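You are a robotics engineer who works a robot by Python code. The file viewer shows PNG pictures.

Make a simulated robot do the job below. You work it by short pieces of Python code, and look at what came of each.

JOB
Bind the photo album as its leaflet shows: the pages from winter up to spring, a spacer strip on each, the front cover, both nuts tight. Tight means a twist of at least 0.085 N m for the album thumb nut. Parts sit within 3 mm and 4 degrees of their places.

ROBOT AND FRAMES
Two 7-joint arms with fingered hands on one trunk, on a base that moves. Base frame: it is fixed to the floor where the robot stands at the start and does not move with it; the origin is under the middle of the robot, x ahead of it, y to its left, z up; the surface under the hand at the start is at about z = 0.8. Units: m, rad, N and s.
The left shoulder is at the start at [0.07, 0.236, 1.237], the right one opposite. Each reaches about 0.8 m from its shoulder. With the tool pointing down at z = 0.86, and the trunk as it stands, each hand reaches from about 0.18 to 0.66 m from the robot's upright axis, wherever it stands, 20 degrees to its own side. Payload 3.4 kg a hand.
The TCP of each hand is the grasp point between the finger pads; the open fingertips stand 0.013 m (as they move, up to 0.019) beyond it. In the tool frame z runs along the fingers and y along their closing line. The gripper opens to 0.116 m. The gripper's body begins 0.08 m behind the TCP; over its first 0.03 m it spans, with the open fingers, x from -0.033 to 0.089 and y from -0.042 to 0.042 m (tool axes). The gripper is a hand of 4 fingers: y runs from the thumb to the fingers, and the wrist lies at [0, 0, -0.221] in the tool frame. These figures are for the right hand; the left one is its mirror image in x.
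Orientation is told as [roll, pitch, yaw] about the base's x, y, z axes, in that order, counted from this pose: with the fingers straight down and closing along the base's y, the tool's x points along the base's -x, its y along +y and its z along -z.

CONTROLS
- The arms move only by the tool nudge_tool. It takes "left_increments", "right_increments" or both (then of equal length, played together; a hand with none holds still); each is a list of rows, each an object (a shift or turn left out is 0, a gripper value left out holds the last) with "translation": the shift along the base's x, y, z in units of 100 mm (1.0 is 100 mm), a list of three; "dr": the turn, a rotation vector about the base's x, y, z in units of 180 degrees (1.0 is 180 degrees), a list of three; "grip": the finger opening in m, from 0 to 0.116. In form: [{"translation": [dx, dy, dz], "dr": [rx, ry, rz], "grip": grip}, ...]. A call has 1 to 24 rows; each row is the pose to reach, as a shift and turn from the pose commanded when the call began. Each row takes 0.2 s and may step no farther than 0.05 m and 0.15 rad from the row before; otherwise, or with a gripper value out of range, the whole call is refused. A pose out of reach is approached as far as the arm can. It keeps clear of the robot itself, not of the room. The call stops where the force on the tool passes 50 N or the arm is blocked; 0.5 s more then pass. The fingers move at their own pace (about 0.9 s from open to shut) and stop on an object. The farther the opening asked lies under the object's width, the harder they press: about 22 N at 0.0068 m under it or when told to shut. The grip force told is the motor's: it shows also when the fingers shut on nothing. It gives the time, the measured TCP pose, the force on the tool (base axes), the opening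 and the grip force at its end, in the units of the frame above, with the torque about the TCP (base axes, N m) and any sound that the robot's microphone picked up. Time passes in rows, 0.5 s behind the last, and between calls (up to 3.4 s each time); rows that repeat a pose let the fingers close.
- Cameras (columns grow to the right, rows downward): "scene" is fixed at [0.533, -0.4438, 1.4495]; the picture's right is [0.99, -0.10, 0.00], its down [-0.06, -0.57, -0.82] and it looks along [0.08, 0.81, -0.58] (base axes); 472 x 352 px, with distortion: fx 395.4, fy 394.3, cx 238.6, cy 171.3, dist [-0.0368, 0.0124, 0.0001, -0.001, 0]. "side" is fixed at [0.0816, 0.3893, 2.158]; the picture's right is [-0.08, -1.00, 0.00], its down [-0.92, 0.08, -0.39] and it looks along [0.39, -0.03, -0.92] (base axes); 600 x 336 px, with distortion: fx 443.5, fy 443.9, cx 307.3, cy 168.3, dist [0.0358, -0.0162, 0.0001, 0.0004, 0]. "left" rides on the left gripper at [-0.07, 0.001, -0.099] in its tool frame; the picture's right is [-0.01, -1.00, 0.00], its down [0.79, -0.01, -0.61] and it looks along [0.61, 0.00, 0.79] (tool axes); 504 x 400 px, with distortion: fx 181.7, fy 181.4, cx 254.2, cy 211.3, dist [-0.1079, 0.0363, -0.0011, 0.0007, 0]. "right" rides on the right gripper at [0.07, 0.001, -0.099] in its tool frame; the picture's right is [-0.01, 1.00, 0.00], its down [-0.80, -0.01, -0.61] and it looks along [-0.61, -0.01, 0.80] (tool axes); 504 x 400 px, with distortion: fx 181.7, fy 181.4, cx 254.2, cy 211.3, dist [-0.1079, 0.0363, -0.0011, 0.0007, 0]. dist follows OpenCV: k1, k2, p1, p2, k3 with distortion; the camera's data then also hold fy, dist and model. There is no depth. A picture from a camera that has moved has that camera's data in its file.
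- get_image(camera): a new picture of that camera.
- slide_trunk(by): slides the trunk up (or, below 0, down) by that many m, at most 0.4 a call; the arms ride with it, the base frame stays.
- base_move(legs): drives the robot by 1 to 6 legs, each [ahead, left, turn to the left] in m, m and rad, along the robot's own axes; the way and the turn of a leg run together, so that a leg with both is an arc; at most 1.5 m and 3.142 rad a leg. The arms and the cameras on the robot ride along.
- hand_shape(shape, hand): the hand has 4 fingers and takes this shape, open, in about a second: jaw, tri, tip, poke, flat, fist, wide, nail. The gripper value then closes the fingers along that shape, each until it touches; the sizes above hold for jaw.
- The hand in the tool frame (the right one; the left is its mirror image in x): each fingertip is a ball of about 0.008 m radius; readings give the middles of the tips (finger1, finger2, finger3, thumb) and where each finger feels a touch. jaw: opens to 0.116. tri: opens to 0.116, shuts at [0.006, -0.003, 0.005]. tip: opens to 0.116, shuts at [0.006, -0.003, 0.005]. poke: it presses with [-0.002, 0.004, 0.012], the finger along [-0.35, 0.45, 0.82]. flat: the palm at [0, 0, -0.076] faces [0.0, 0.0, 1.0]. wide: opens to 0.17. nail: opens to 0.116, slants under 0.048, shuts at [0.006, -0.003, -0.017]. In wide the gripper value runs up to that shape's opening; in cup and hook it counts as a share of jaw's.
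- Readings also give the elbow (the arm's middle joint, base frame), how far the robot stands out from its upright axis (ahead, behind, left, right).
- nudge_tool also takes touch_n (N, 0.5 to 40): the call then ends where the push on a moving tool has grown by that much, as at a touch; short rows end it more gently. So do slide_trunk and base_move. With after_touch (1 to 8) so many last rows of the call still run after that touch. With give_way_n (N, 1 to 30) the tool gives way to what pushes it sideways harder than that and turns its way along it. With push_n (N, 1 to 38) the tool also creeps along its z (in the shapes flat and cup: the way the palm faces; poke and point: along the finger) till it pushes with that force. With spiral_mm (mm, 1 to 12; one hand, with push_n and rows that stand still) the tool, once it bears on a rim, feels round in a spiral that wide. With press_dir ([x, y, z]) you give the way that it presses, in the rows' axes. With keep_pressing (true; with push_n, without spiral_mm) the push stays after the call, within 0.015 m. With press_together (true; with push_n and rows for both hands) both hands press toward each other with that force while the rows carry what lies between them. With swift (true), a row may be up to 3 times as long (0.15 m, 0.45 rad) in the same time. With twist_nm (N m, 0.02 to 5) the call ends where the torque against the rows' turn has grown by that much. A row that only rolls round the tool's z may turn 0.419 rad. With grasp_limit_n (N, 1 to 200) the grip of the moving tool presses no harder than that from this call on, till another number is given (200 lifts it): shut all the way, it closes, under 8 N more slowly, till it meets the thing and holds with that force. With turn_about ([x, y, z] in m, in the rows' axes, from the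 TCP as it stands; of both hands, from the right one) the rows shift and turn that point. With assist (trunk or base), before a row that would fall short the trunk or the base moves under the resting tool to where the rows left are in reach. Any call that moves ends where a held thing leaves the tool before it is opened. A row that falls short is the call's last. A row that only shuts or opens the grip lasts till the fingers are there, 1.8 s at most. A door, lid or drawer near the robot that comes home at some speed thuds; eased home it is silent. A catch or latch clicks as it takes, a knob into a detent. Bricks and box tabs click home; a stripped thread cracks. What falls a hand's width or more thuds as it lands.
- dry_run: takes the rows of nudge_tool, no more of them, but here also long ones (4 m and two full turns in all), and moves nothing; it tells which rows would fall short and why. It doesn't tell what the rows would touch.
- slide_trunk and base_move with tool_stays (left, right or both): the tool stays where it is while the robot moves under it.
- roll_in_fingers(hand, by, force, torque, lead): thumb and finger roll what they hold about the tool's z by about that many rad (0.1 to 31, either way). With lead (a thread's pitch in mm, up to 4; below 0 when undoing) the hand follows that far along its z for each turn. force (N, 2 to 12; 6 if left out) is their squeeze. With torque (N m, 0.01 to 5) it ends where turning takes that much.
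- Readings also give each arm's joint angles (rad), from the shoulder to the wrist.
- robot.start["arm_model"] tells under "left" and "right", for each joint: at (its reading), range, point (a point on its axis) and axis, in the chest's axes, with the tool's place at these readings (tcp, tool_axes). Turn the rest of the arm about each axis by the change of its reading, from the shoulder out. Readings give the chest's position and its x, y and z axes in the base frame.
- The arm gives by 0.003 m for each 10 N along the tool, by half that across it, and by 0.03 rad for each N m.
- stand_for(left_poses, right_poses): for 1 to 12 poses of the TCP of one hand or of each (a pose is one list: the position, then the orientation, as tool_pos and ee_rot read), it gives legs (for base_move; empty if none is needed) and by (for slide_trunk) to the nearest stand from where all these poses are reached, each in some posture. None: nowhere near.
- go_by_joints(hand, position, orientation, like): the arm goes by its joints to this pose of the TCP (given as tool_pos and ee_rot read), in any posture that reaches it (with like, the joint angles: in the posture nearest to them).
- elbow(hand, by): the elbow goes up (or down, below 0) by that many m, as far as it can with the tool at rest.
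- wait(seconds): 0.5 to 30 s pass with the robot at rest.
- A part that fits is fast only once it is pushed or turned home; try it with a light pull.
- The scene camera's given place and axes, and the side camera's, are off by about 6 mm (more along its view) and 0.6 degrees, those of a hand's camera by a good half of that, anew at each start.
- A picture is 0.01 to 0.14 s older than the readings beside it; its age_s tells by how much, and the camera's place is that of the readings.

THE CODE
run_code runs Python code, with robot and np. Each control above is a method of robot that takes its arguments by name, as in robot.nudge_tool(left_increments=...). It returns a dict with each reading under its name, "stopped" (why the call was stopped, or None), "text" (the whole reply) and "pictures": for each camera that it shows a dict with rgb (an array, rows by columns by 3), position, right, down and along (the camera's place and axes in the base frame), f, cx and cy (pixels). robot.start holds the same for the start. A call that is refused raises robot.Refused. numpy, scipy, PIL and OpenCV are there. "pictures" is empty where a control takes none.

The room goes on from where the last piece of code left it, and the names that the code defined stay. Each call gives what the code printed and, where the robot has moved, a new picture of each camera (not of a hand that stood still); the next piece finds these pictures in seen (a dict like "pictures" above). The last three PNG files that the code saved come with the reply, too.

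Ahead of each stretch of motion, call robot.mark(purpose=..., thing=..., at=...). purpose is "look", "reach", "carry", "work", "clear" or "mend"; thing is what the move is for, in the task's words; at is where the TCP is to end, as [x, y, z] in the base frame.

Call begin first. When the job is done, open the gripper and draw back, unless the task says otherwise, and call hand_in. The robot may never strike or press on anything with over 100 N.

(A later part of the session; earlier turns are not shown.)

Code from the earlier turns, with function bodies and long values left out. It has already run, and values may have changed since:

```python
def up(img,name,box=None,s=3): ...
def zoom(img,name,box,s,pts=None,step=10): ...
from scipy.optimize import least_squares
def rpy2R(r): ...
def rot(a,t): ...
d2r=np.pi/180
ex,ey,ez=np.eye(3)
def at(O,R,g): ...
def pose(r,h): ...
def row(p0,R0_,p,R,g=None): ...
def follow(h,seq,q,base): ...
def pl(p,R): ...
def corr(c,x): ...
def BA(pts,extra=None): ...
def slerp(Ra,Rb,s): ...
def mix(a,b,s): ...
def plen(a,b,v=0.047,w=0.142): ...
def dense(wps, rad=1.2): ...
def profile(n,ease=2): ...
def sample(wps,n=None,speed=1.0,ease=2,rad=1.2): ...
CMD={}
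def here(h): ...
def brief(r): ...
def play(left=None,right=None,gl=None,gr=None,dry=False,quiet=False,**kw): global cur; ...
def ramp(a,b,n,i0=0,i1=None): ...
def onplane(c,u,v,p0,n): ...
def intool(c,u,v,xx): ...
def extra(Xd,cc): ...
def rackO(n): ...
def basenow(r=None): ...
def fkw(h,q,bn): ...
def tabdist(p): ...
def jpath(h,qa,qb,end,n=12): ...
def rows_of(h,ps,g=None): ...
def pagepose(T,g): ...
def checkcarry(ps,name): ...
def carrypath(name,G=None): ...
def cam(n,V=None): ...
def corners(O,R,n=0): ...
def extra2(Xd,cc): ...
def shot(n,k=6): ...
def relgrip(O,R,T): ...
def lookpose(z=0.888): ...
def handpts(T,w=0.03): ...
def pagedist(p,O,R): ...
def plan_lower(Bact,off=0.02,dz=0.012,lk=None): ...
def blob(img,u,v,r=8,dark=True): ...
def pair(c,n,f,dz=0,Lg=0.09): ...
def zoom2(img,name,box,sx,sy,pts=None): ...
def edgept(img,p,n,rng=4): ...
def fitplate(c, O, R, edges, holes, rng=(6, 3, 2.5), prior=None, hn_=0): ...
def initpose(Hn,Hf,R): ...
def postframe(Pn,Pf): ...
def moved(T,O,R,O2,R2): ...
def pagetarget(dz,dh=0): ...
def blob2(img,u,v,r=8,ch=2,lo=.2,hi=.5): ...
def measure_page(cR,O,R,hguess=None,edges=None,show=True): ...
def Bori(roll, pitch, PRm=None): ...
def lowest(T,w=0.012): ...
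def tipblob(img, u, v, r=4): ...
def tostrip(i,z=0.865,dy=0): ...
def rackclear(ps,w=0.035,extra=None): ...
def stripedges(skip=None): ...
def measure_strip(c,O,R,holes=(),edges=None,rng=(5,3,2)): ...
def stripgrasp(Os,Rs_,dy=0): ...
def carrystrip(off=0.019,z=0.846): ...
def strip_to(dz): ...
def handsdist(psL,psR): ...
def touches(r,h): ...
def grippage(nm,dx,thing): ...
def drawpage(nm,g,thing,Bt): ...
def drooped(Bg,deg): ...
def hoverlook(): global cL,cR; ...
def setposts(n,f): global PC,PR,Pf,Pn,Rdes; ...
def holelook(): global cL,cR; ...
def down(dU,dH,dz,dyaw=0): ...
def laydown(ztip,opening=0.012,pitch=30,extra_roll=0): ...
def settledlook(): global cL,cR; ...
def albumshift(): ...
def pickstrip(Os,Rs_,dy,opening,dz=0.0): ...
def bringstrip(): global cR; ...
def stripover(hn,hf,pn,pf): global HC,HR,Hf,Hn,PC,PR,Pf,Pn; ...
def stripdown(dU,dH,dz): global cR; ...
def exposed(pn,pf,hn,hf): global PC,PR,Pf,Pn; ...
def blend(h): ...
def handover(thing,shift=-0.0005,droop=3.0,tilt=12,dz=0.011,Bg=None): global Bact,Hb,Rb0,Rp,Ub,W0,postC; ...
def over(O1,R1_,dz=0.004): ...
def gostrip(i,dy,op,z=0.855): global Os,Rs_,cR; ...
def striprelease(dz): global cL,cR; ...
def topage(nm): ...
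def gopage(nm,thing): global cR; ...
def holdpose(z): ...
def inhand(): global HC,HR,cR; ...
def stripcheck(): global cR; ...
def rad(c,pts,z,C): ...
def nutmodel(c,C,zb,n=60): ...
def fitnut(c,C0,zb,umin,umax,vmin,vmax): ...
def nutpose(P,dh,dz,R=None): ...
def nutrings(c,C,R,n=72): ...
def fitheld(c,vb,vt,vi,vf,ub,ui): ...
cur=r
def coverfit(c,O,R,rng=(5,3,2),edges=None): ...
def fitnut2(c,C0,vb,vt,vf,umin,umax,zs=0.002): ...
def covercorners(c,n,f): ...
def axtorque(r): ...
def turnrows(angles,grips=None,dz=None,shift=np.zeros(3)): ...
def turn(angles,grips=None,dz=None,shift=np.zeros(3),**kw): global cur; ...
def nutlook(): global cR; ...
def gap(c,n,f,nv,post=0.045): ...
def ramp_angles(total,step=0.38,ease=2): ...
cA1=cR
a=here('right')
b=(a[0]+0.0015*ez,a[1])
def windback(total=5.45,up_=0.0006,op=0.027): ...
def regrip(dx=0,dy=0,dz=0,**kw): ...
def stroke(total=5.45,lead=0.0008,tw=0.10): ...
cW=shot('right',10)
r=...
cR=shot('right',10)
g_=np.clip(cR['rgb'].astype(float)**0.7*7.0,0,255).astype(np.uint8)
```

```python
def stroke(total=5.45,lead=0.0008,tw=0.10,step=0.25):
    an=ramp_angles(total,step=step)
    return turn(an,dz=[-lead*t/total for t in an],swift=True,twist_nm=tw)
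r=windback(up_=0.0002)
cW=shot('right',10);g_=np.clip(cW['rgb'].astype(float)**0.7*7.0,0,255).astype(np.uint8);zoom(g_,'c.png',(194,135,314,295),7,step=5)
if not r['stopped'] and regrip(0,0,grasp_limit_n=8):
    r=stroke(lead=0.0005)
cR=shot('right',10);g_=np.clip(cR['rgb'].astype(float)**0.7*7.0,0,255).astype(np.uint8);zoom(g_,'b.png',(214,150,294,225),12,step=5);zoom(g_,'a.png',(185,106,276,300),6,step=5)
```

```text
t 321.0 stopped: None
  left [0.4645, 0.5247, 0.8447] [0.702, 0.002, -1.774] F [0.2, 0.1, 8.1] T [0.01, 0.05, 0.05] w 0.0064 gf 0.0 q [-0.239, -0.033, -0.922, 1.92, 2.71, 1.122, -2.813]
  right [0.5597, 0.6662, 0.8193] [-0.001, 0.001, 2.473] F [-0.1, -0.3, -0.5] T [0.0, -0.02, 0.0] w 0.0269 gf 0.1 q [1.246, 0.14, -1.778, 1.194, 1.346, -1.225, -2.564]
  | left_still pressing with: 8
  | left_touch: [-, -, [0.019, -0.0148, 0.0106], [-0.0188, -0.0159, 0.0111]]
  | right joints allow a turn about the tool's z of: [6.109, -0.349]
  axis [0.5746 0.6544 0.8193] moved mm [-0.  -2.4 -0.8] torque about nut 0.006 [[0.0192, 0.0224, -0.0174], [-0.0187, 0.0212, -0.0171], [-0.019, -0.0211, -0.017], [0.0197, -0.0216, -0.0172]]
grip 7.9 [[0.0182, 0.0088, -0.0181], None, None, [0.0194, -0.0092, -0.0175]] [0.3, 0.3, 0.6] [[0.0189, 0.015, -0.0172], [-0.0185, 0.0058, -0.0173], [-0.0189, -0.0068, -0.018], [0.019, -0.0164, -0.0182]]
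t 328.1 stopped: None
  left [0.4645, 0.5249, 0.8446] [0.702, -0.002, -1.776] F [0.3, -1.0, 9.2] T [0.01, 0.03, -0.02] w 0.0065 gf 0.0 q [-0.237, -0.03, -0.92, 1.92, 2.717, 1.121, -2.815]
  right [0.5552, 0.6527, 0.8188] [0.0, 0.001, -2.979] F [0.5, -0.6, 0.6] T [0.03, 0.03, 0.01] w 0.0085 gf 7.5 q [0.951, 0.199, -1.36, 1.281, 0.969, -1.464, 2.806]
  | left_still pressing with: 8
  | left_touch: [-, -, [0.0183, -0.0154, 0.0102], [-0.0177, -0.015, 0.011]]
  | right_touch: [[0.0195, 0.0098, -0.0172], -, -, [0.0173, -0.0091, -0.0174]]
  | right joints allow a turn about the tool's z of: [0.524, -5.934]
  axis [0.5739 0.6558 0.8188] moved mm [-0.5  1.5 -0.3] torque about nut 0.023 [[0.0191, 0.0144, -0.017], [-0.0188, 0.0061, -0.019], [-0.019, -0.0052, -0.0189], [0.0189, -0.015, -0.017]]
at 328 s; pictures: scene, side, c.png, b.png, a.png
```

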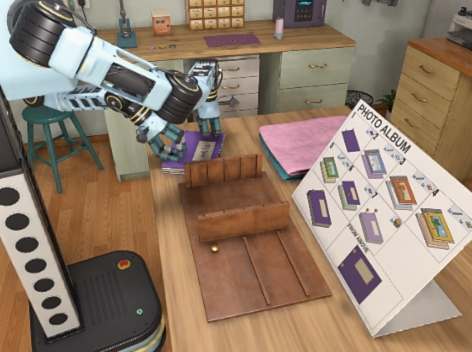

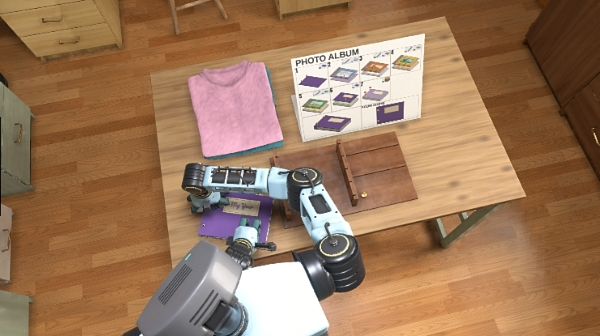

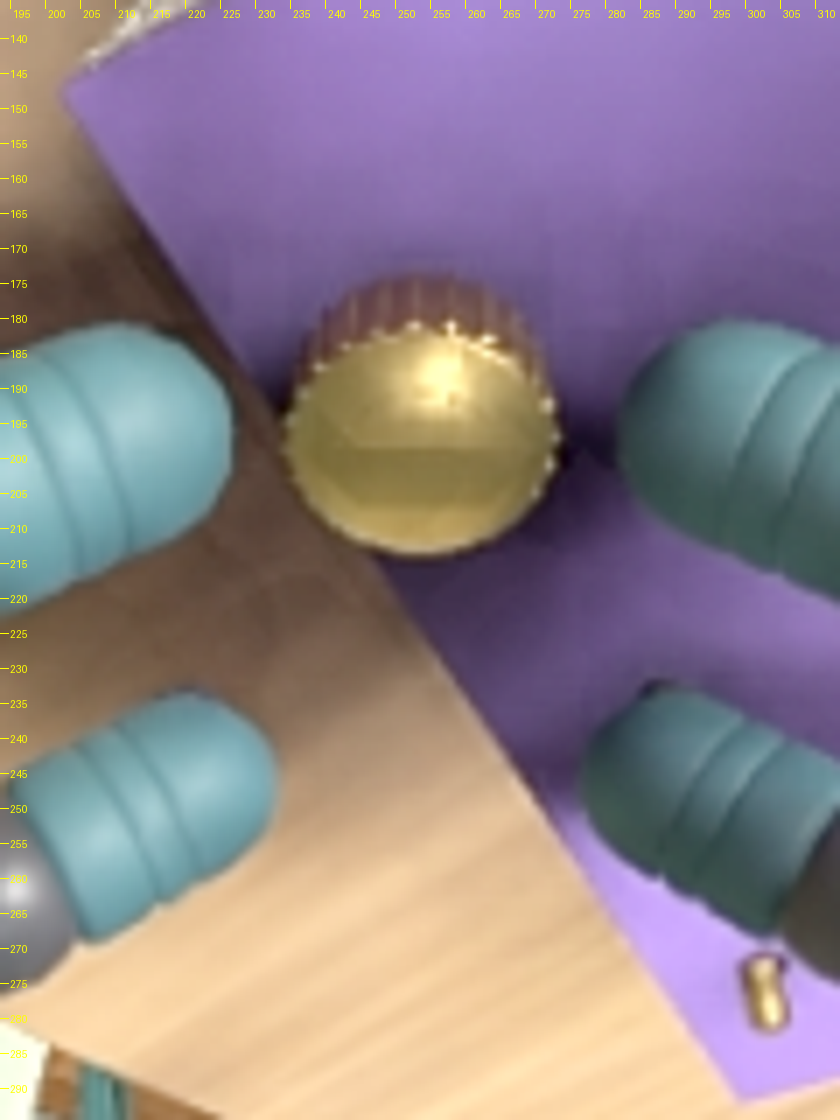

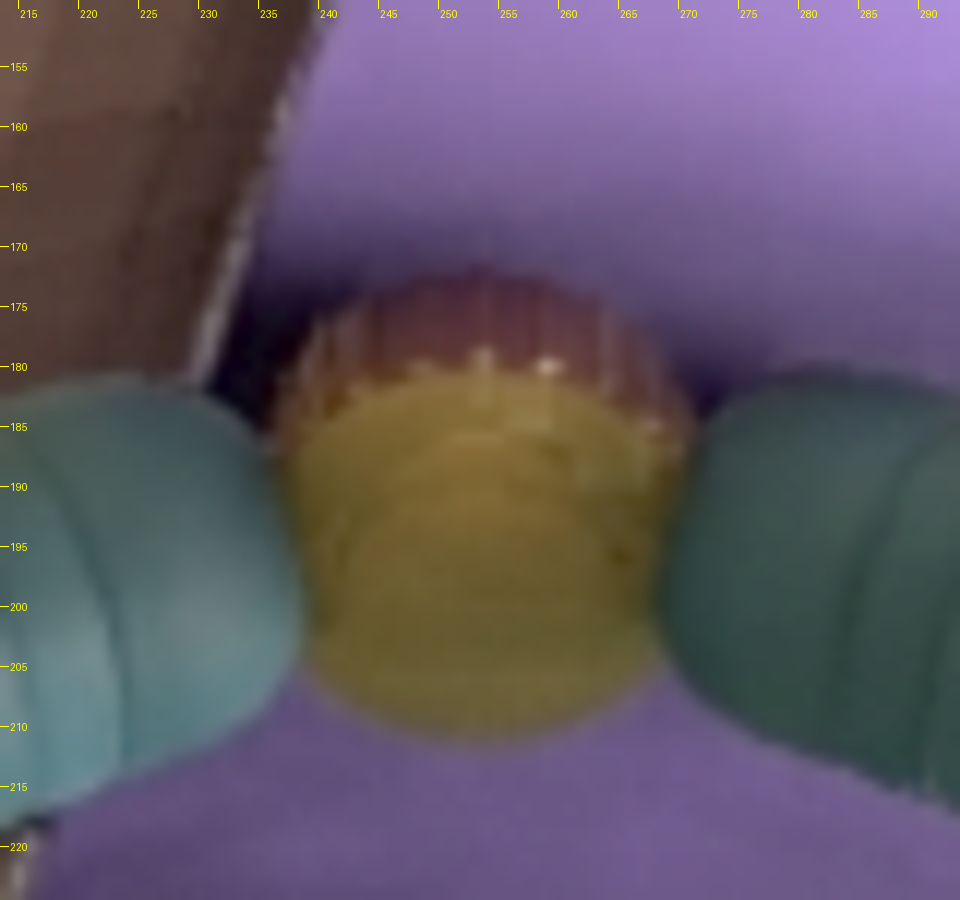

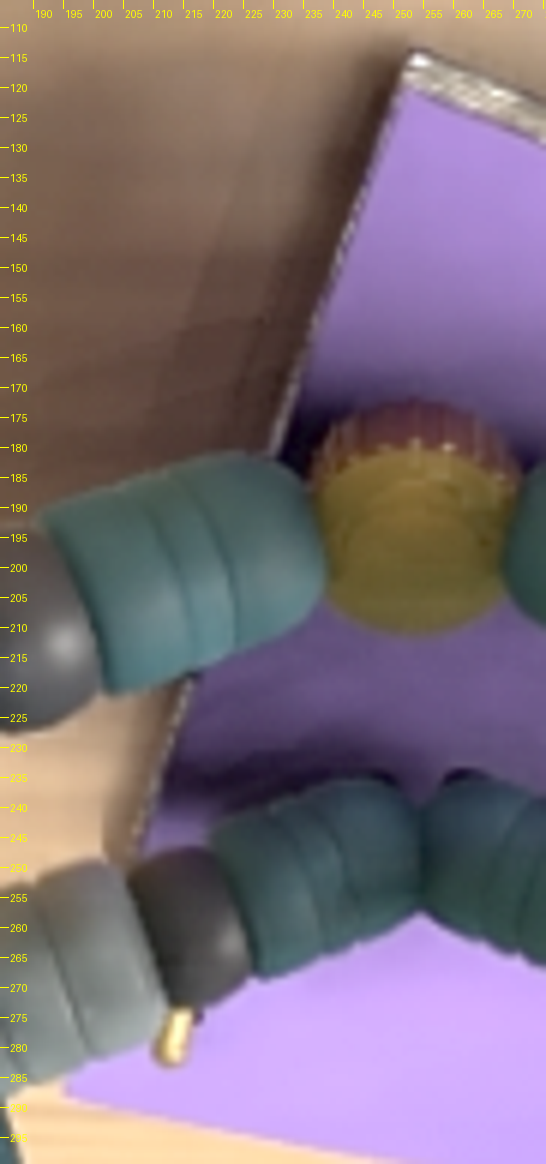

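```python
HIST=[('A1',cA1),('W4',cW),('A4',cR)]
def cycle(up_,lead,dx=0,dy=0,tag=''):
    global cW,cR
    r=windback(up_=up_)
    cW=shot('right',10);g_=np.clip(cW['rgb'].astype(float)**0.7*7.0,0,255).astype(np.uint8);zoom(g_,'c.png',(194,135,314,295),7,step=5);HIST.append(('W'+tag,cW))
    if not r['stopped'] and regrip(dx,dy):
        r=stroke(lead=lead)
    cR=shot('right',10);g_=np.clip(cR['rgb'].astype(float)**0.7*7.0,0,255).astype(np.uint8);zoom(g_,'b.png',(214,150,294,225),12,step=5);zoom(g_,'a.png',(185,106,276,300),6,step=5);HIST.append(('A'+tag,cR))
    return r
r=cycle(0.0005,0.0005,tag='5')
```

```text
t 333.7 stopped: None
  left [0.465, 0.5243, 0.8439] [0.702, 0.0, -1.776] F [-1.1, 0.6, 8.2] T [0.02, 0.06, -0.01] w 0.005 gf 0.0 q [-0.237, -0.03, -0.923, 1.922, 2.712, 1.122, -2.813]
  right [0.5583, 0.667, 0.8205] [0.0, 0.005, 2.474] F [0.5, 1.0, -0.4] T [0.02, 0.01, 0.0] w 0.0268 gf 0.0 q [1.246, 0.136, -1.777, 1.197, 1.342, -1.23, -2.559]
  | left_still pressing with: 8
  | left_touch: [-, -, [0.019, -0.0147, 0.0117], [-0.0179, -0.0156, 0.0119]]
  | right joints allow a turn about the tool's z of: [6.109, -0.349]
  axis [0.5732 0.6552 0.8206] moved mm [-0.7 -0.5  1.8] torque about nut -0.021 [[0.0196, 0.0215, -0.0168], [-0.0191, 0.0208, -0.0171], [-0.0191, -0.0218, -0.0176], [0.0192, -0.0212, -0.0173]]
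grip 8.1 [[0.0193, 0.009, -0.0178], None, None, [0.0196, -0.0088, -0.018]] [0.1, -0.7, 0.0] [[0.0184, 0.0151, -0.0175], [-0.0192, 0.006, -0.0183], [-0.0193, -0.0068, -0.0184], [0.0187, -0.016, -0.018]]
t 340.8 stopped: None
  left [0.4656, 0.5241, 0.8441] [0.702, 0.0, -1.774] F [-2.0, -0.4, 7.6] T [0.03, 0.04, 0.04] w 0.0066 gf 0.1 q [-0.236, -0.031, -0.923, 1.918, 2.714, 1.124, -2.812]
  right [0.558, 0.6513, 0.8215] [0.001, 0.009, -2.985] F [5.7, -0.9, 5.9] T [-0.01, -0.04, 0.01] w 0.0083 gf 4.8 q [0.965, 0.204, -1.374, 1.288, 0.976, -1.459, 2.82]
  | left_still pressing with: 8
  | left_touch: [-, -, [0.0189, -0.0152, 0.0106], [-0.0179, -0.016, 0.011]]
  | right_touch: [[0.0157, 0.0074, -0.0141], -, -, [0.016, -0.0079, -0.0154]]
  | right joints allow a turn about the tool's z of: [0.524, -5.934]
  axis [0.5768 0.6543 0.8217] moved mm [ 3.5 -0.9  1.3] torque about nut 0.044 [[0.0189, 0.012, -0.0201], [-0.0188, 0.0059, -0.0186], [-0.0194, -0.0063, -0.0194], [0.0187, -0.0127, -0.0197]]
at 341 s; pictures: scene, side, c.png, b.png, a.png
```

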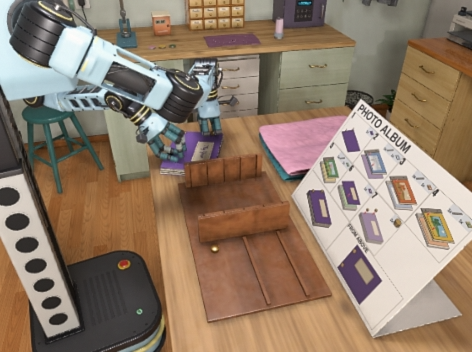

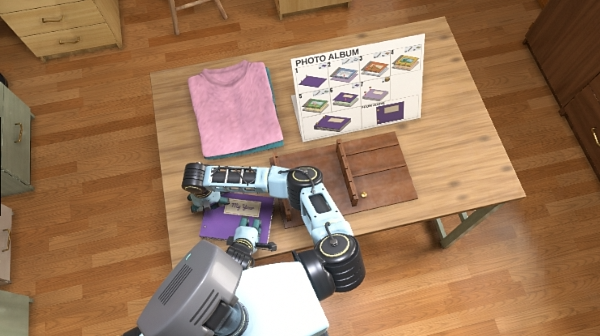

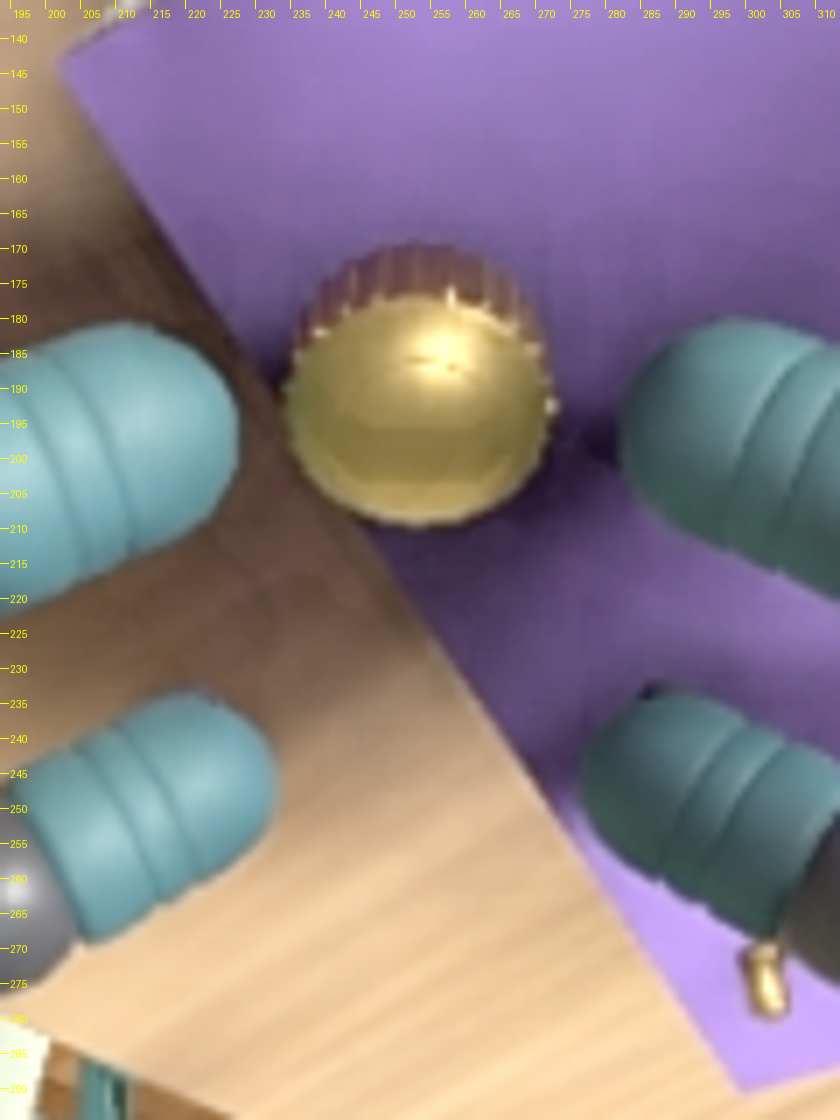

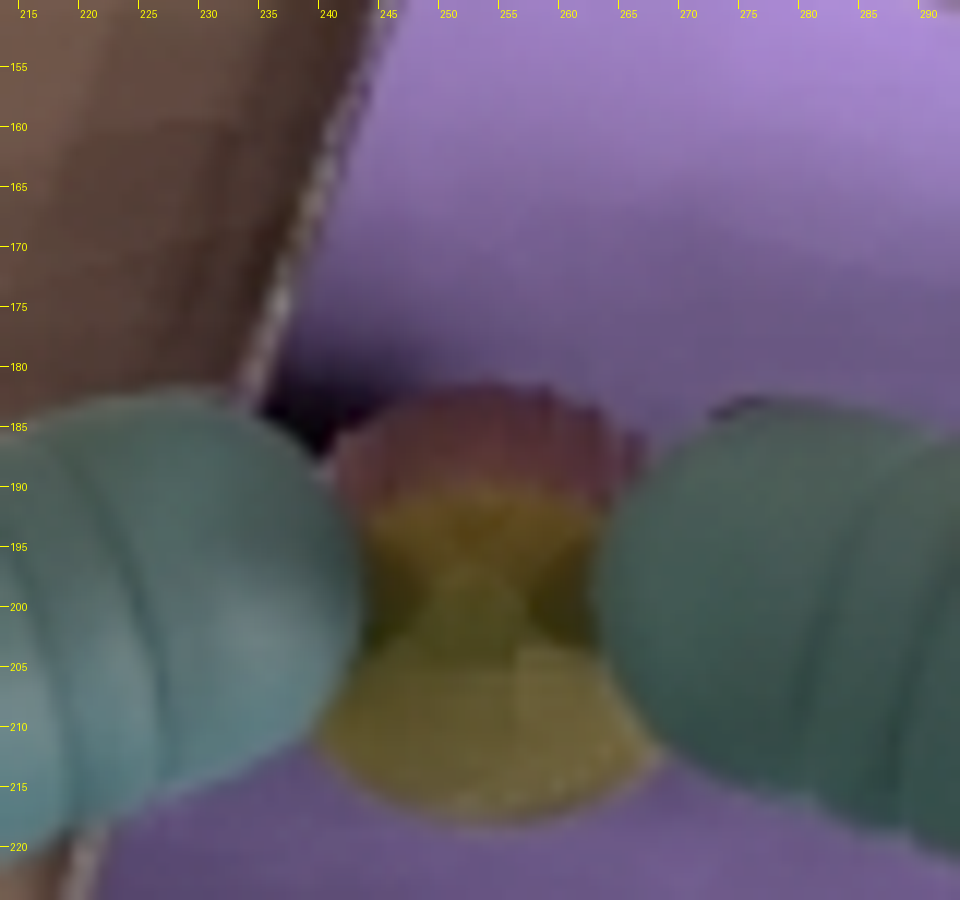

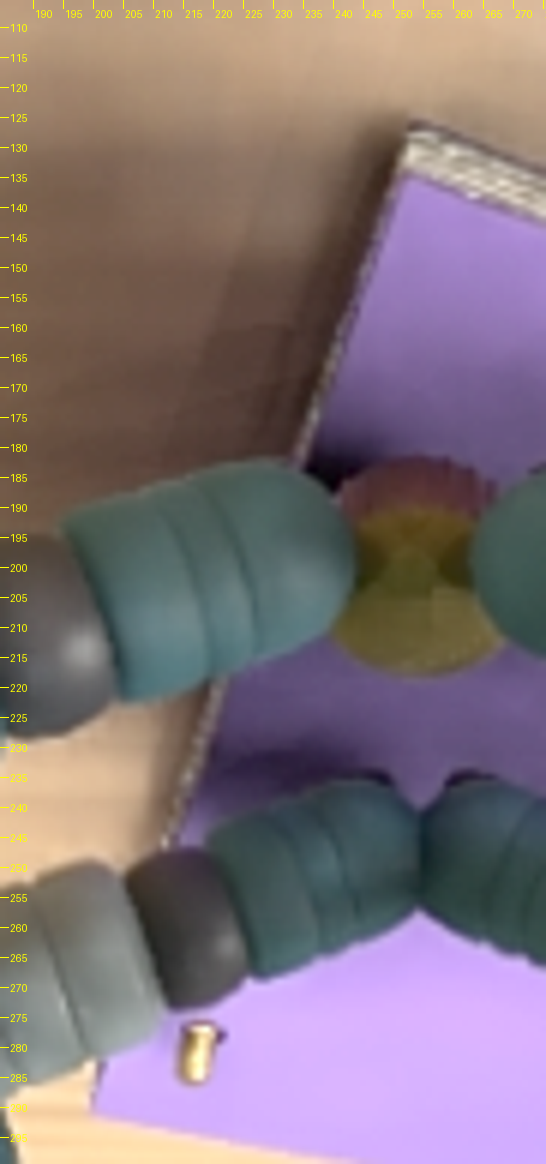

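```python
cBad=cR
robot.mark(purpose="mend",thing="thumb nut",at=cur['right_tool_pos'])
a=here('right')
r=play(right=[a,a],gr=[0.03,0.03]);print(r['right_fingertips'])
cR=shot('right',12);HIST.append(('O5',cR));g_=np.clip(cR['rgb'].astype(float)**0.7*7.0,0,255).astype(np.uint8)
zoom(g_,'a.png',(214,150,294,225),12,step=5);zoom(g_,'b.png',(236,116,276,151),20,step=5);zoom(g_,'c.png',(185,265,230,300),20,step=5)
```

```text
err right [-0.6  0.8  0.3] [ 0.0002 -0.001  -0.005 ]
t 343.1 stopped: None
  left [0.4657, 0.5244, 0.8443] [0.702, -0.002, -1.776] F [-1.2, -1.0, 9.0] T [-0.03, 0.07, -0.04] w 0.005 gf 0.1 q [-0.234, -0.031, -0.922, 1.918, 2.716, 1.122, -2.813]
  right [0.5574, 0.6521, 0.8218] [0.001, 0.01, -2.99] F [-0.8, 0.8, 0.1] T [-0.01, 0.02, 0.0] w 0.0305 gf 0.0 q [0.965, 0.204, -1.372, 1.29, 0.976, -1.463, 2.826]
  | left_mean force: [-1.54, -0.87, 8.39]
  | left_still pressing with: 8
  | left_touch: [-, -, [0.0193, -0.0151, 0.0107], [-0.0178, -0.015, 0.0122]]
  | right_mean force: [0.88, 0.0, 0.78]
  | right joints allow a turn about the tool's z of: [0.524, -5.934]
[[0.0191, 0.0229, -0.0168], [-0.0183, 0.0234, -0.0171], [-0.0192, -0.0232, -0.018], [0.0193, -0.0222, -0.0182]]
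at 343 s; pictures: scene, right, side, a.png, b.png, c.png
```

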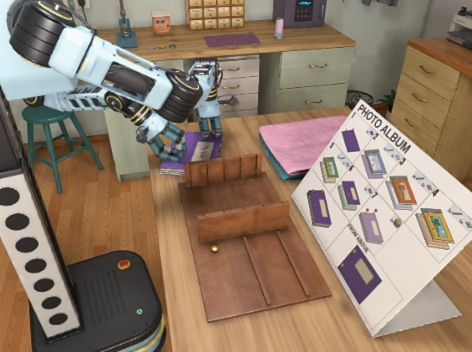

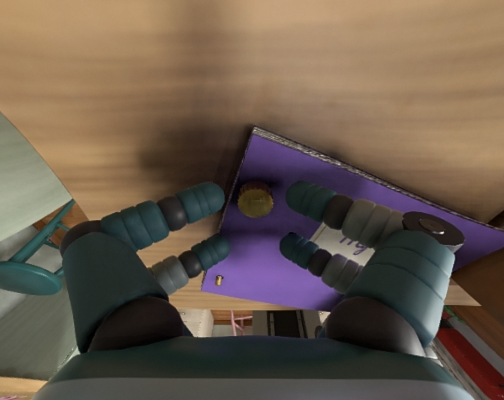

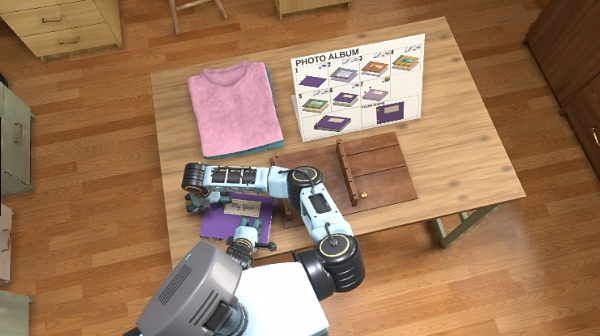

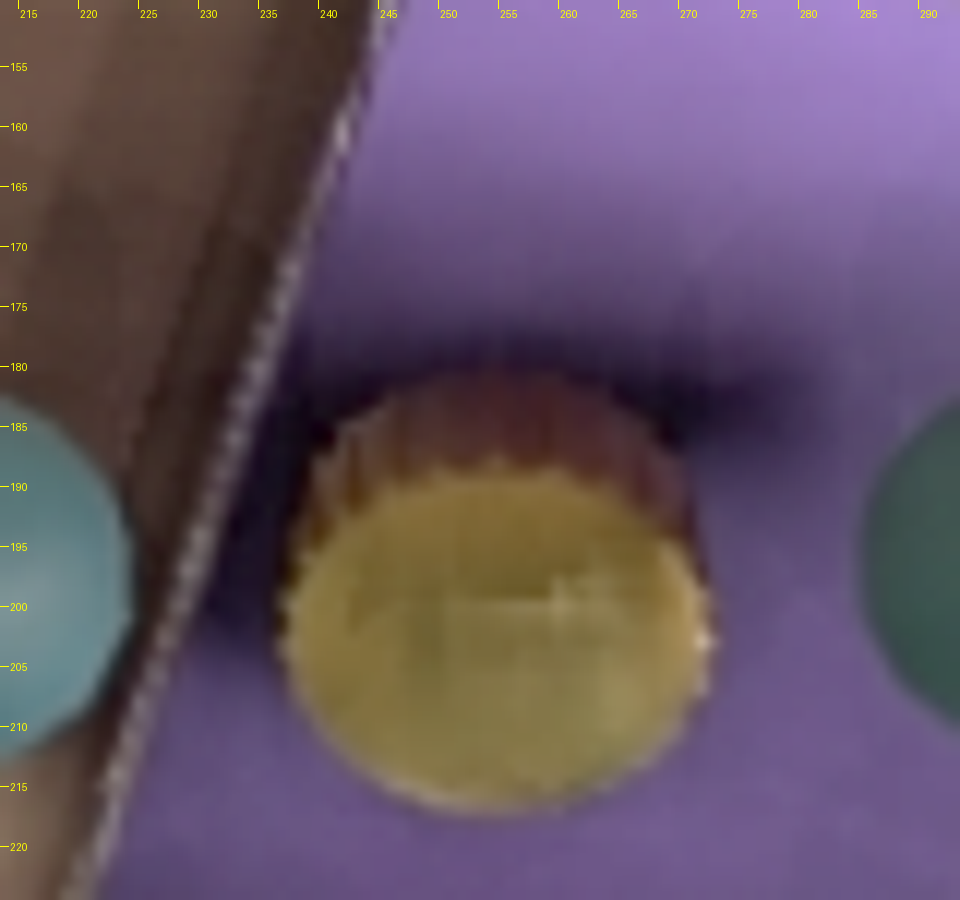

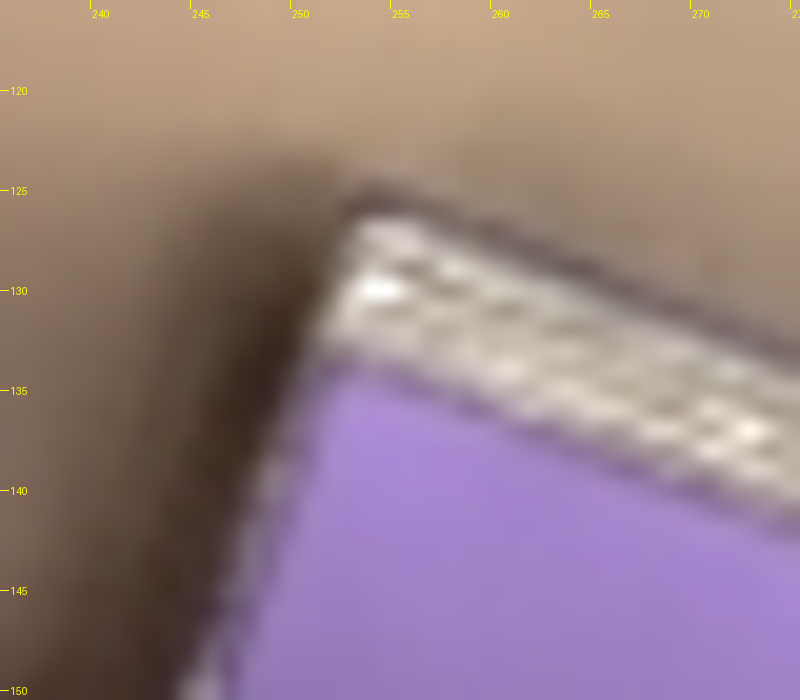

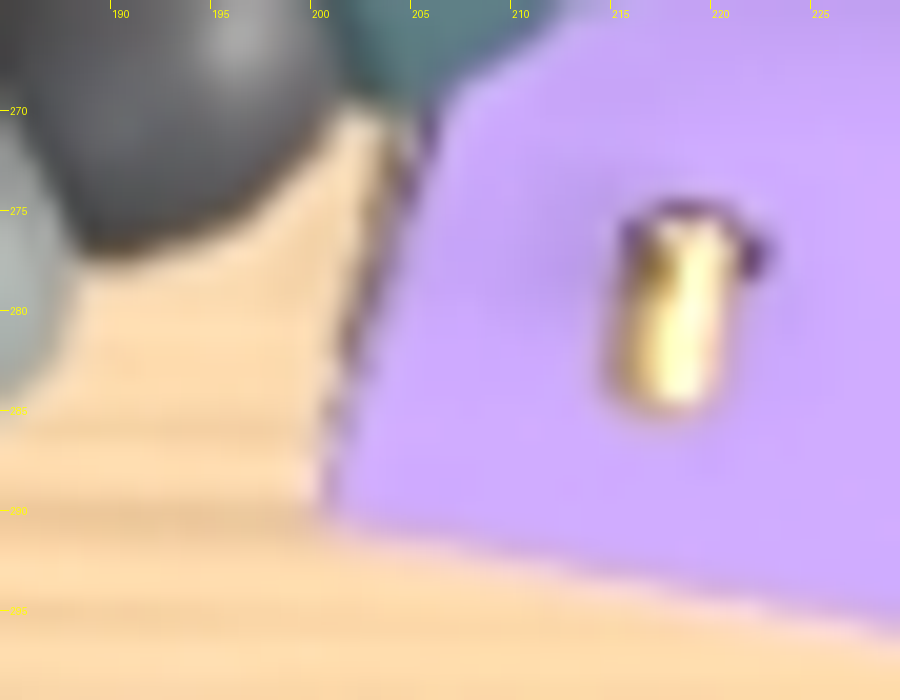

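```python
gap(cR,(200.8,290.5),(251.9,134.2),(180.0,187.8,217.6,236.7,272.9))
Oc,Rc=covercorners(cR,(200.8,290.5),(251.9,134.2));PC=Oc.copy();PC[2]=0.8333;PR=Rc;albumshift()
pT,RT=pose(cur,'right');print('cam in tool',((cR['position']-pT)@RT).round(4))
cL=shot('left',8);zoom(cL['rgb'],'a.png',(170,100,370,325),4)
```

```text
hole [0.5695 0.6555 0.8265] -11.48 nut-hole mm [-0.7 -0.4  1.5] [-0.02 -0.    0.03  0.01 -0.01 -0.05] camera above cover 0.0895 above nut base 0.0881
    0 177.3 184.9 214.8 236.5 272.4
    0.002 179.0 186.8 217.0 236.2 272.7
    0.004 180.8 188.9 219.3 235.9 273.1
album centre shift mm [-17.8 -16.1] turn -3.4
cam in tool [ 0.0673 -0.0011 -0.0936]
at 343 s; pictures: a.png
```

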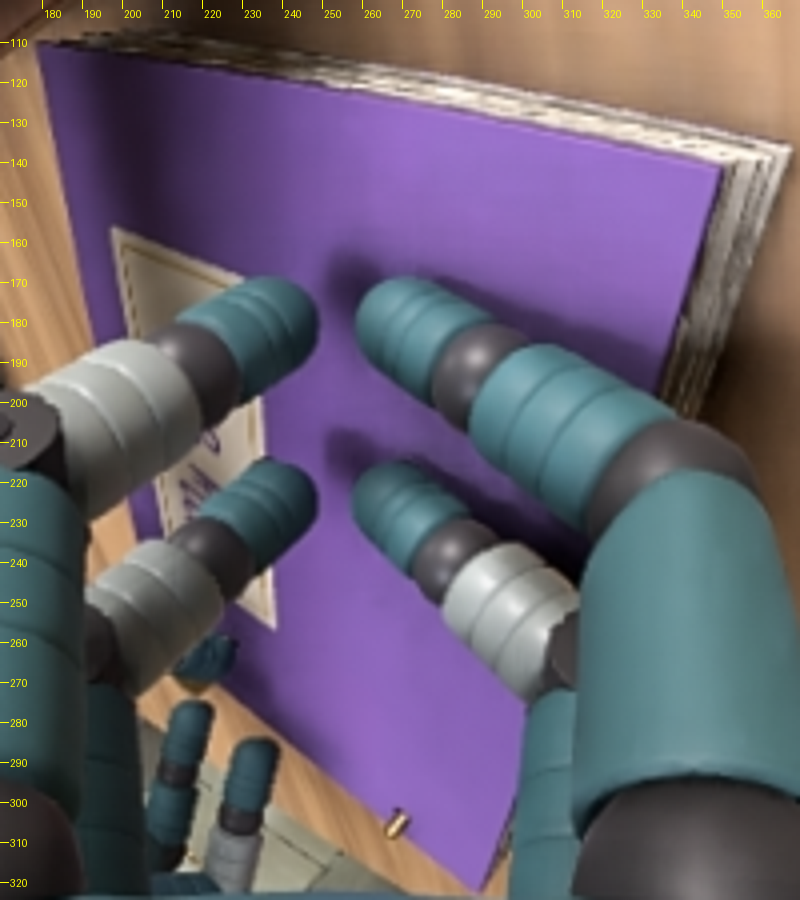

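```python
AX=np.array([0.019,0.0,-0.0175])
def camR(c): return np.c_[c['right'],c['down'],c['along']]
# reference: nut held free in the pinch (first lift), expressed in camera axes
_c=HIST[0][1];_pT=_c['position']-0.0855*ez
def _f(x):
    b,t,i=nutrings(_c,np.r_[x,_pT[2]],np.eye(3));return np.r_[b[:,1].min()-170.7,t[:,1].min()-178.2,t[:,1].max()-211.5,(t[:,0].min()+t[:,0].max())/2-254.3]
_s=least_squares(_f,[0.573,0.656],x_scale=.001);CREF=camR(_c).T@(np.r_[_s.x,_pT[2]+0.0097]-_c['position']);print(CREF,_s.fun.round(2))
def pinchpt(c): return c['position']+camR(c)@CREF
def nutoffset(c,nv,zb):
    P=pinchpt(c);C,res=fitnut2(c,np.r_[P[:2],zb],*nv,zs=0.001);d=C-P;print('nut',C.round(4),'minus pinch mm',(d*1000).round(1),res.round(2));return d
d=nutoffset(cR,(180.0,187.8,217.6,236.7,272.9),0.8275)
a=here('right');P0=a[0]+a[1]@AX;P1=P0+np.r_[d[:2],-0.0012]
def toolat(P,yaw,tilt=1.5):
    R=rpy2R([0,0,yaw])@rot(ey,-tilt*d2r);return (P-R@AX,R)
y0=cur['right_ee_rot'][2];T=toolat(P1,y0);print('rear minus front height',((T[1]@np.array([-0.038,0,0]))[2]*1000).round(2))
```

```text
[ 5.45612221e-05 -7.06019023e-03  8.98215264e-02] [ 0.11  0.26 -0.47 -0.  ]
nut [0.5684 0.6552 0.8276] minus pinch mm [ -6.5  -1.2 -12.4] [ 0.04  0.02 -0.09  0.1  -0.1   0.08]
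rear minus front height 0.99
at 343 s; pictures: none, as the robot has not moved
```

```python
an=[0.03,0.1]+[0.1+t for t in ramp_angles(3.2,step=0.28)];an+=[an[-1]]
ps=[]
for i,t in enumerate(an):
    s=min(1,(i+1)/3);ps.append(toolat(P0+(P1-P0)*s,y0+t,1.5*s))
if play(right=ps,dry=True):
    r=play(right=ps,swift=True)
cR=shot('right',12);HIST.append(('W6',cR));g_=np.clip(cR['rgb'].astype(float)**0.7*7.0,0,255).astype(np.uint8)
zoom(g_,'a.png',(214,150,294,225),12,step=5);up(g_,'b.png',s=2.2)
```

```text
17 rows: every row is in reach
  err right [-2.   1.3 -2. ] [-0.0016 -0.0014  0.0119]
t 347.1 stopped: None
  left [0.4659, 0.5245, 0.8443] [0.704, 0.0, -1.774] F [-1.4, -1.3, 8.0] T [0.03, 0.02, 0.06] w 0.006 gf 0.1 q [-0.236, -0.033, -0.923, 1.922, 2.714, 1.126, -2.813]
  right [0.5866, 0.6603, 0.819] [-0.002, -0.027, 0.322] F [0.0, -1.1, -0.4] T [-0.03, 0.02, -0.03] w 0.0299 gf 0.1 q [1.185, 0.162, -1.667, 1.143, 1.25, -1.265, -0.49]
  | left_still pressing with: 8
  | left_touch: [-, -, [0.0193, -0.0148, 0.0115], [-0.0177, -0.0152, 0.0104]]
  | right joints allow a turn about the tool's z of: [4.014, -2.443]
at 347 s; pictures: scene, right, side, a.png, b.png
```

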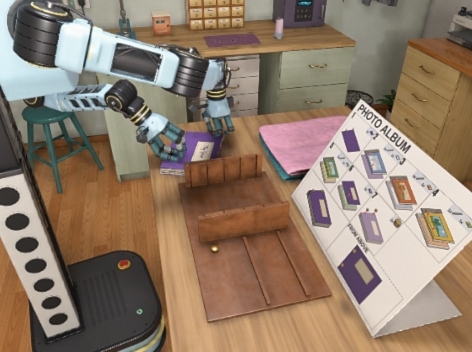

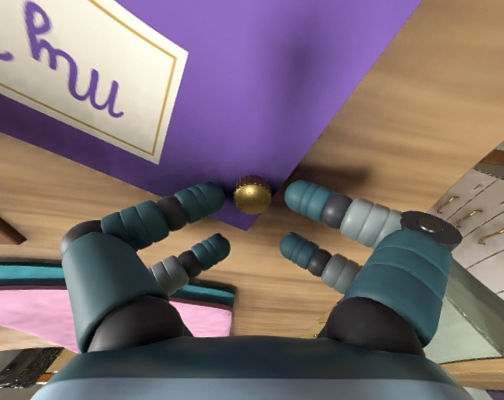

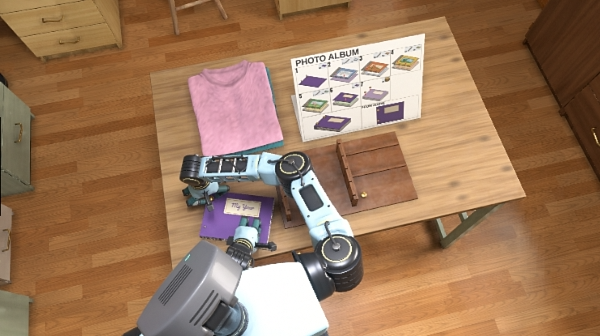

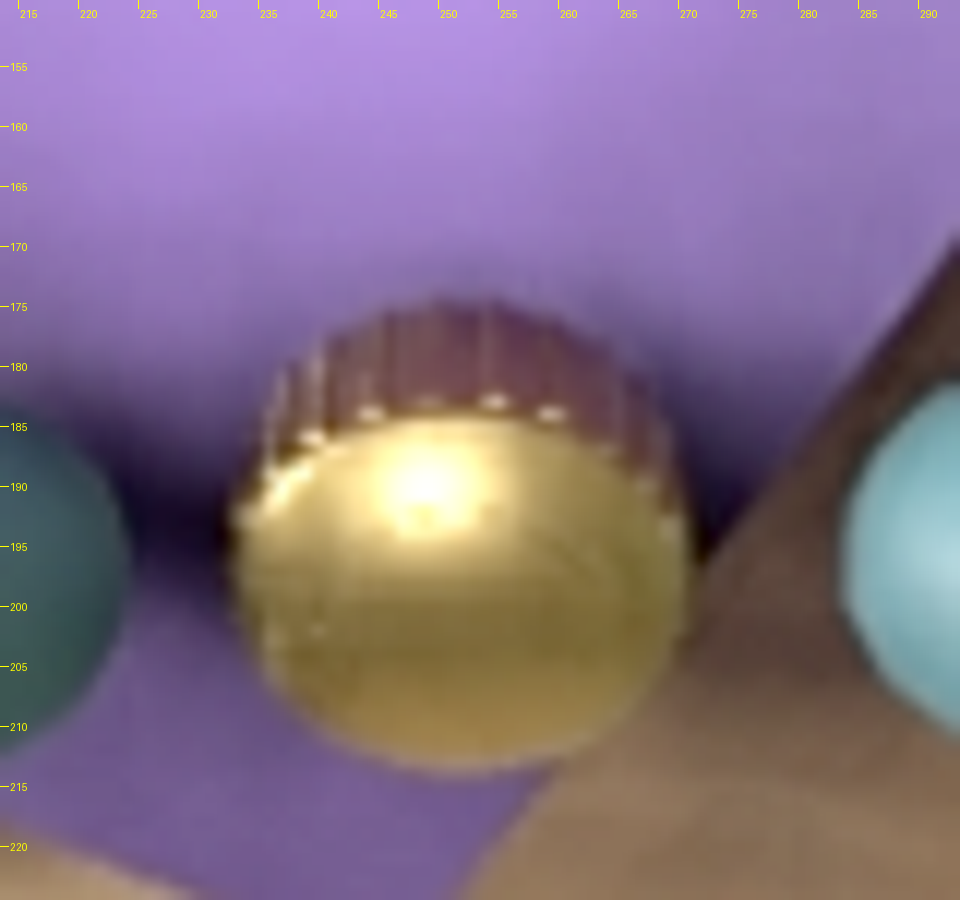

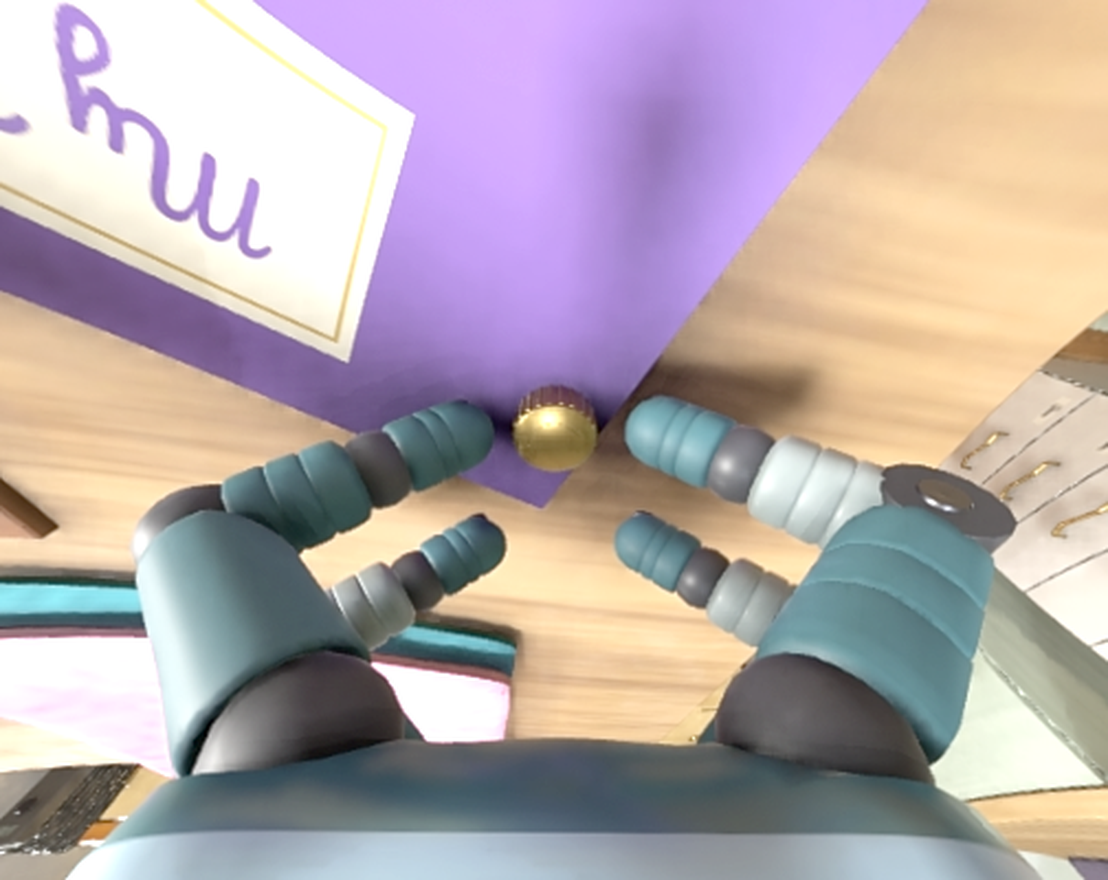

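```python
d=nutoffset(cR,(174.2,182.8,214.1,232.8,271.3),0.8275)
a=here('right');b=(a[0]+np.r_[d[:2],0],a[1])
r=play(right=[b]*6,push_n=2);print(r['right_fingertips'])
cR=shot('right',12);HIST.append(('T6',cR));g_=np.clip(cR['rgb'].astype(float)**0.7*7.0,0,255).astype(np.uint8)
zoom(g_,'a.png',(214,150,294,225),12,step=5)
```

```text
nut [0.5705 0.6539 0.8275] minus pinch mm [ 1.7 -0.7 -8.4] [ 0.01 -0.06  0.08 -0.    0.   -0.03]
t 348.6 stopped: None
  left [0.4656, 0.5246, 0.8445] [0.704, 0.0, -1.774] F [-1.7, -0.3, 9.0] T [0.04, 0.04, 0.04] w 0.0061 gf 0.0 q [-0.236, -0.033, -0.923, 1.92, 2.712, 1.126, -2.813]
  right [0.587, 0.6599, 0.8186] [-0.004, -0.025, 0.32] F [-0.9, -0.5, 3.9] T [-0.07, 0.06, 0.02] w 0.03 gf 0.1 q [1.183, 0.159, -1.665, 1.131, 1.253, -1.265, -0.497]
  | left_mean force: [-0.74, -0.69, 8.23]
  | left_still pressing with: 8
  | left_touch: [-, -, [0.019, -0.0141, 0.0121], [-0.0192, -0.016, 0.0106]]
  | right_mean force: [-0.74, -0.39, 2.22]
  | right_touch: [-, -, -, [0.0225, -0.0204, -0.0093]]
  | right joints allow a turn about the tool's z of: [4.014, -2.443]
[[0.0187, 0.0232, -0.0185], [-0.0183, 0.0234, -0.0171], [-0.0192, -0.0232, -0.018], [0.0181, -0.023, -0.018]]
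at 349 s; pictures: scene, side, a.png
```

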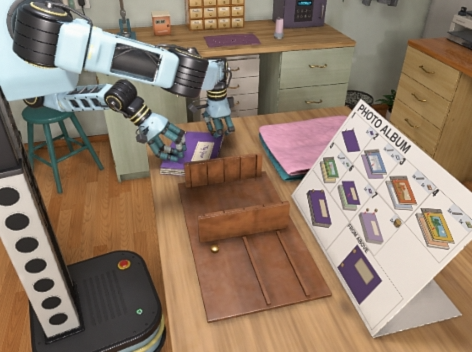

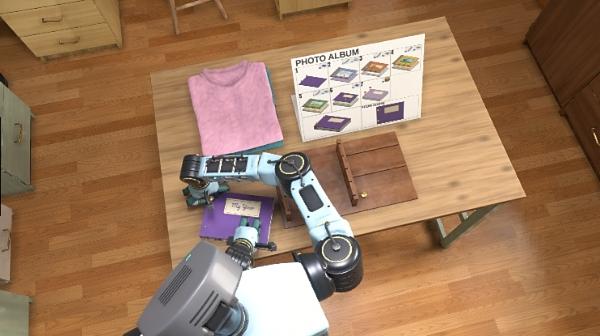

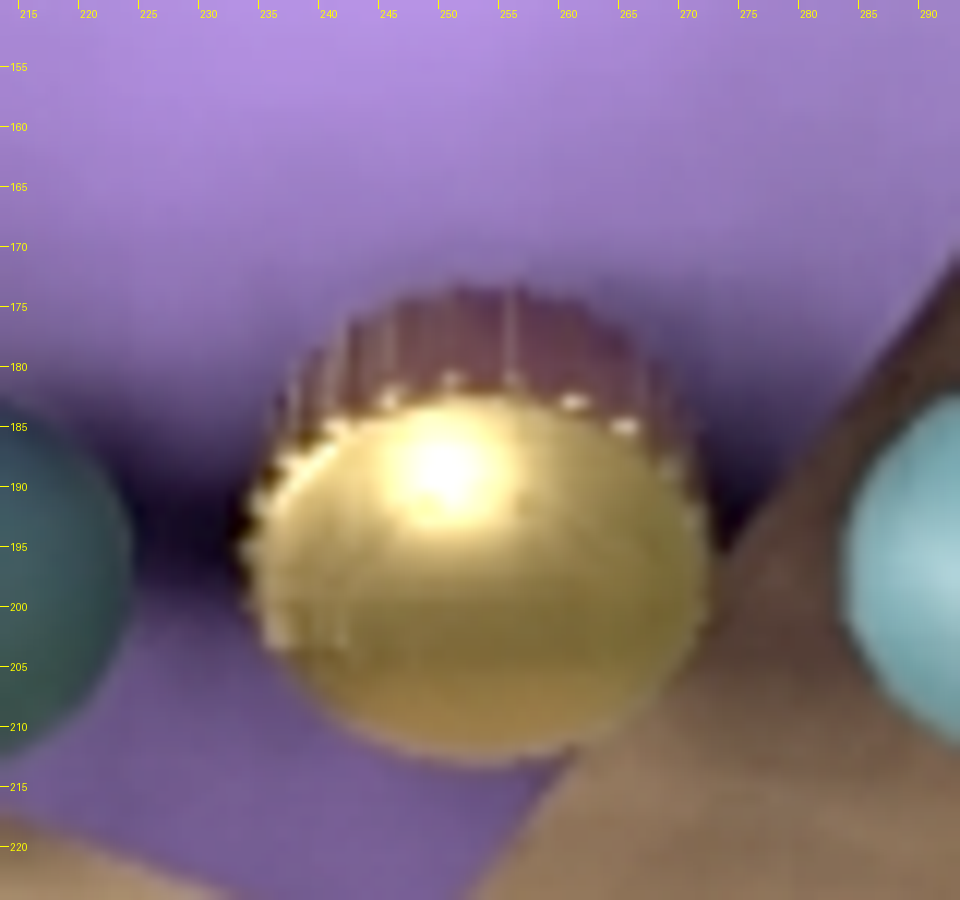

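```python
def turn(angles,grips=None,dz=None,shift=np.zeros(3),**kw):
    global cur
    pT,RT=pose(cur,'right');ax0=pT+RT@AX
    r=robot.nudge_tool(right_increments=turnrows(angles,grips,dz,shift),turn_about=(RT@AX).tolist(),**kw);cur=r;CMD.pop('right',None)
    p1,R1=pose(r,'right')
    print('t',r['time'],'stopped:',r['stopped'],'| yaw',r['right_ee_rot'],'q7',r['right_joint angles'][6],'F',r['right_ft_force'],'T',r['right_wrist_torque'],'gf',r['right_gripper_force'],'torque about nut',round(axtorque(r),3))
    print('  axis',(p1+R1@AX).round(4),'moved mm',((p1+R1@AX-ax0)*1000).round(1),'touch',r.get('right_touch'),'tips',r['right_fingertips'][0],r['right_fingertips'][3],'left F',r['left_ft_force'])
    for l in r['text'].split('\n'):
        if 'sound' in l or 'hear' in l or 'click' in l or 'crack' in l: print('  !!',l)
    return r
def pic(tag,name='a.png'):
    global cR
    cR=shot('right',12);HIST.append((tag,cR));g_=np.clip(cR['rgb'].astype(float)**0.7*7.0,0,255).astype(np.uint8);zoom(g_,name,(214,150,294,225),12,step=5);return g_
robot.mark(purpose="work",thing="thumb nut",at=cur['right_tool_pos'])
CMD.pop('right',None)
if regrip(0,-0.0003,0.0007):
    an=ramp_angles(3.25,step=0.149,ease=2);print(len(an))
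    r=turn(an,twist_nm=0.12)
g_=pic('A6');up(g_,'b.png',s=2)
```

```text
grip 7.2 [[0.0233, 0.0152, -0.0085], None, None, [0.0178, -0.0104, -0.0181]] [0.5, 1.1, 1.1] [[0.0188, 0.0175, -0.018], [-0.0193, 0.006, -0.0175], [-0.0192, -0.0073, -0.0183], [0.0174, -0.0155, -0.0187]]
24
t 356.2 stopped: None | yaw [-0.003, -0.035, -2.931] q7 2.733 F [0.0, 0.9, 1.8] T [0.01, -0.04, 0.03] gf 5.3 torque about nut 0.013
  axis [0.5692 0.6542 0.8356] moved mm [-1.   0.6 -0.6] touch [[0.0193, 0.0094, -0.0185], None, None, [0.0188, -0.0084, -0.0175]] tips [0.019, 0.0156, -0.0177] [0.0178, -0.0149, -0.0175] left F [-1.6, -0.2, 9.5]
at 356 s; pictures: scene, right, side, a.png, b.png
```

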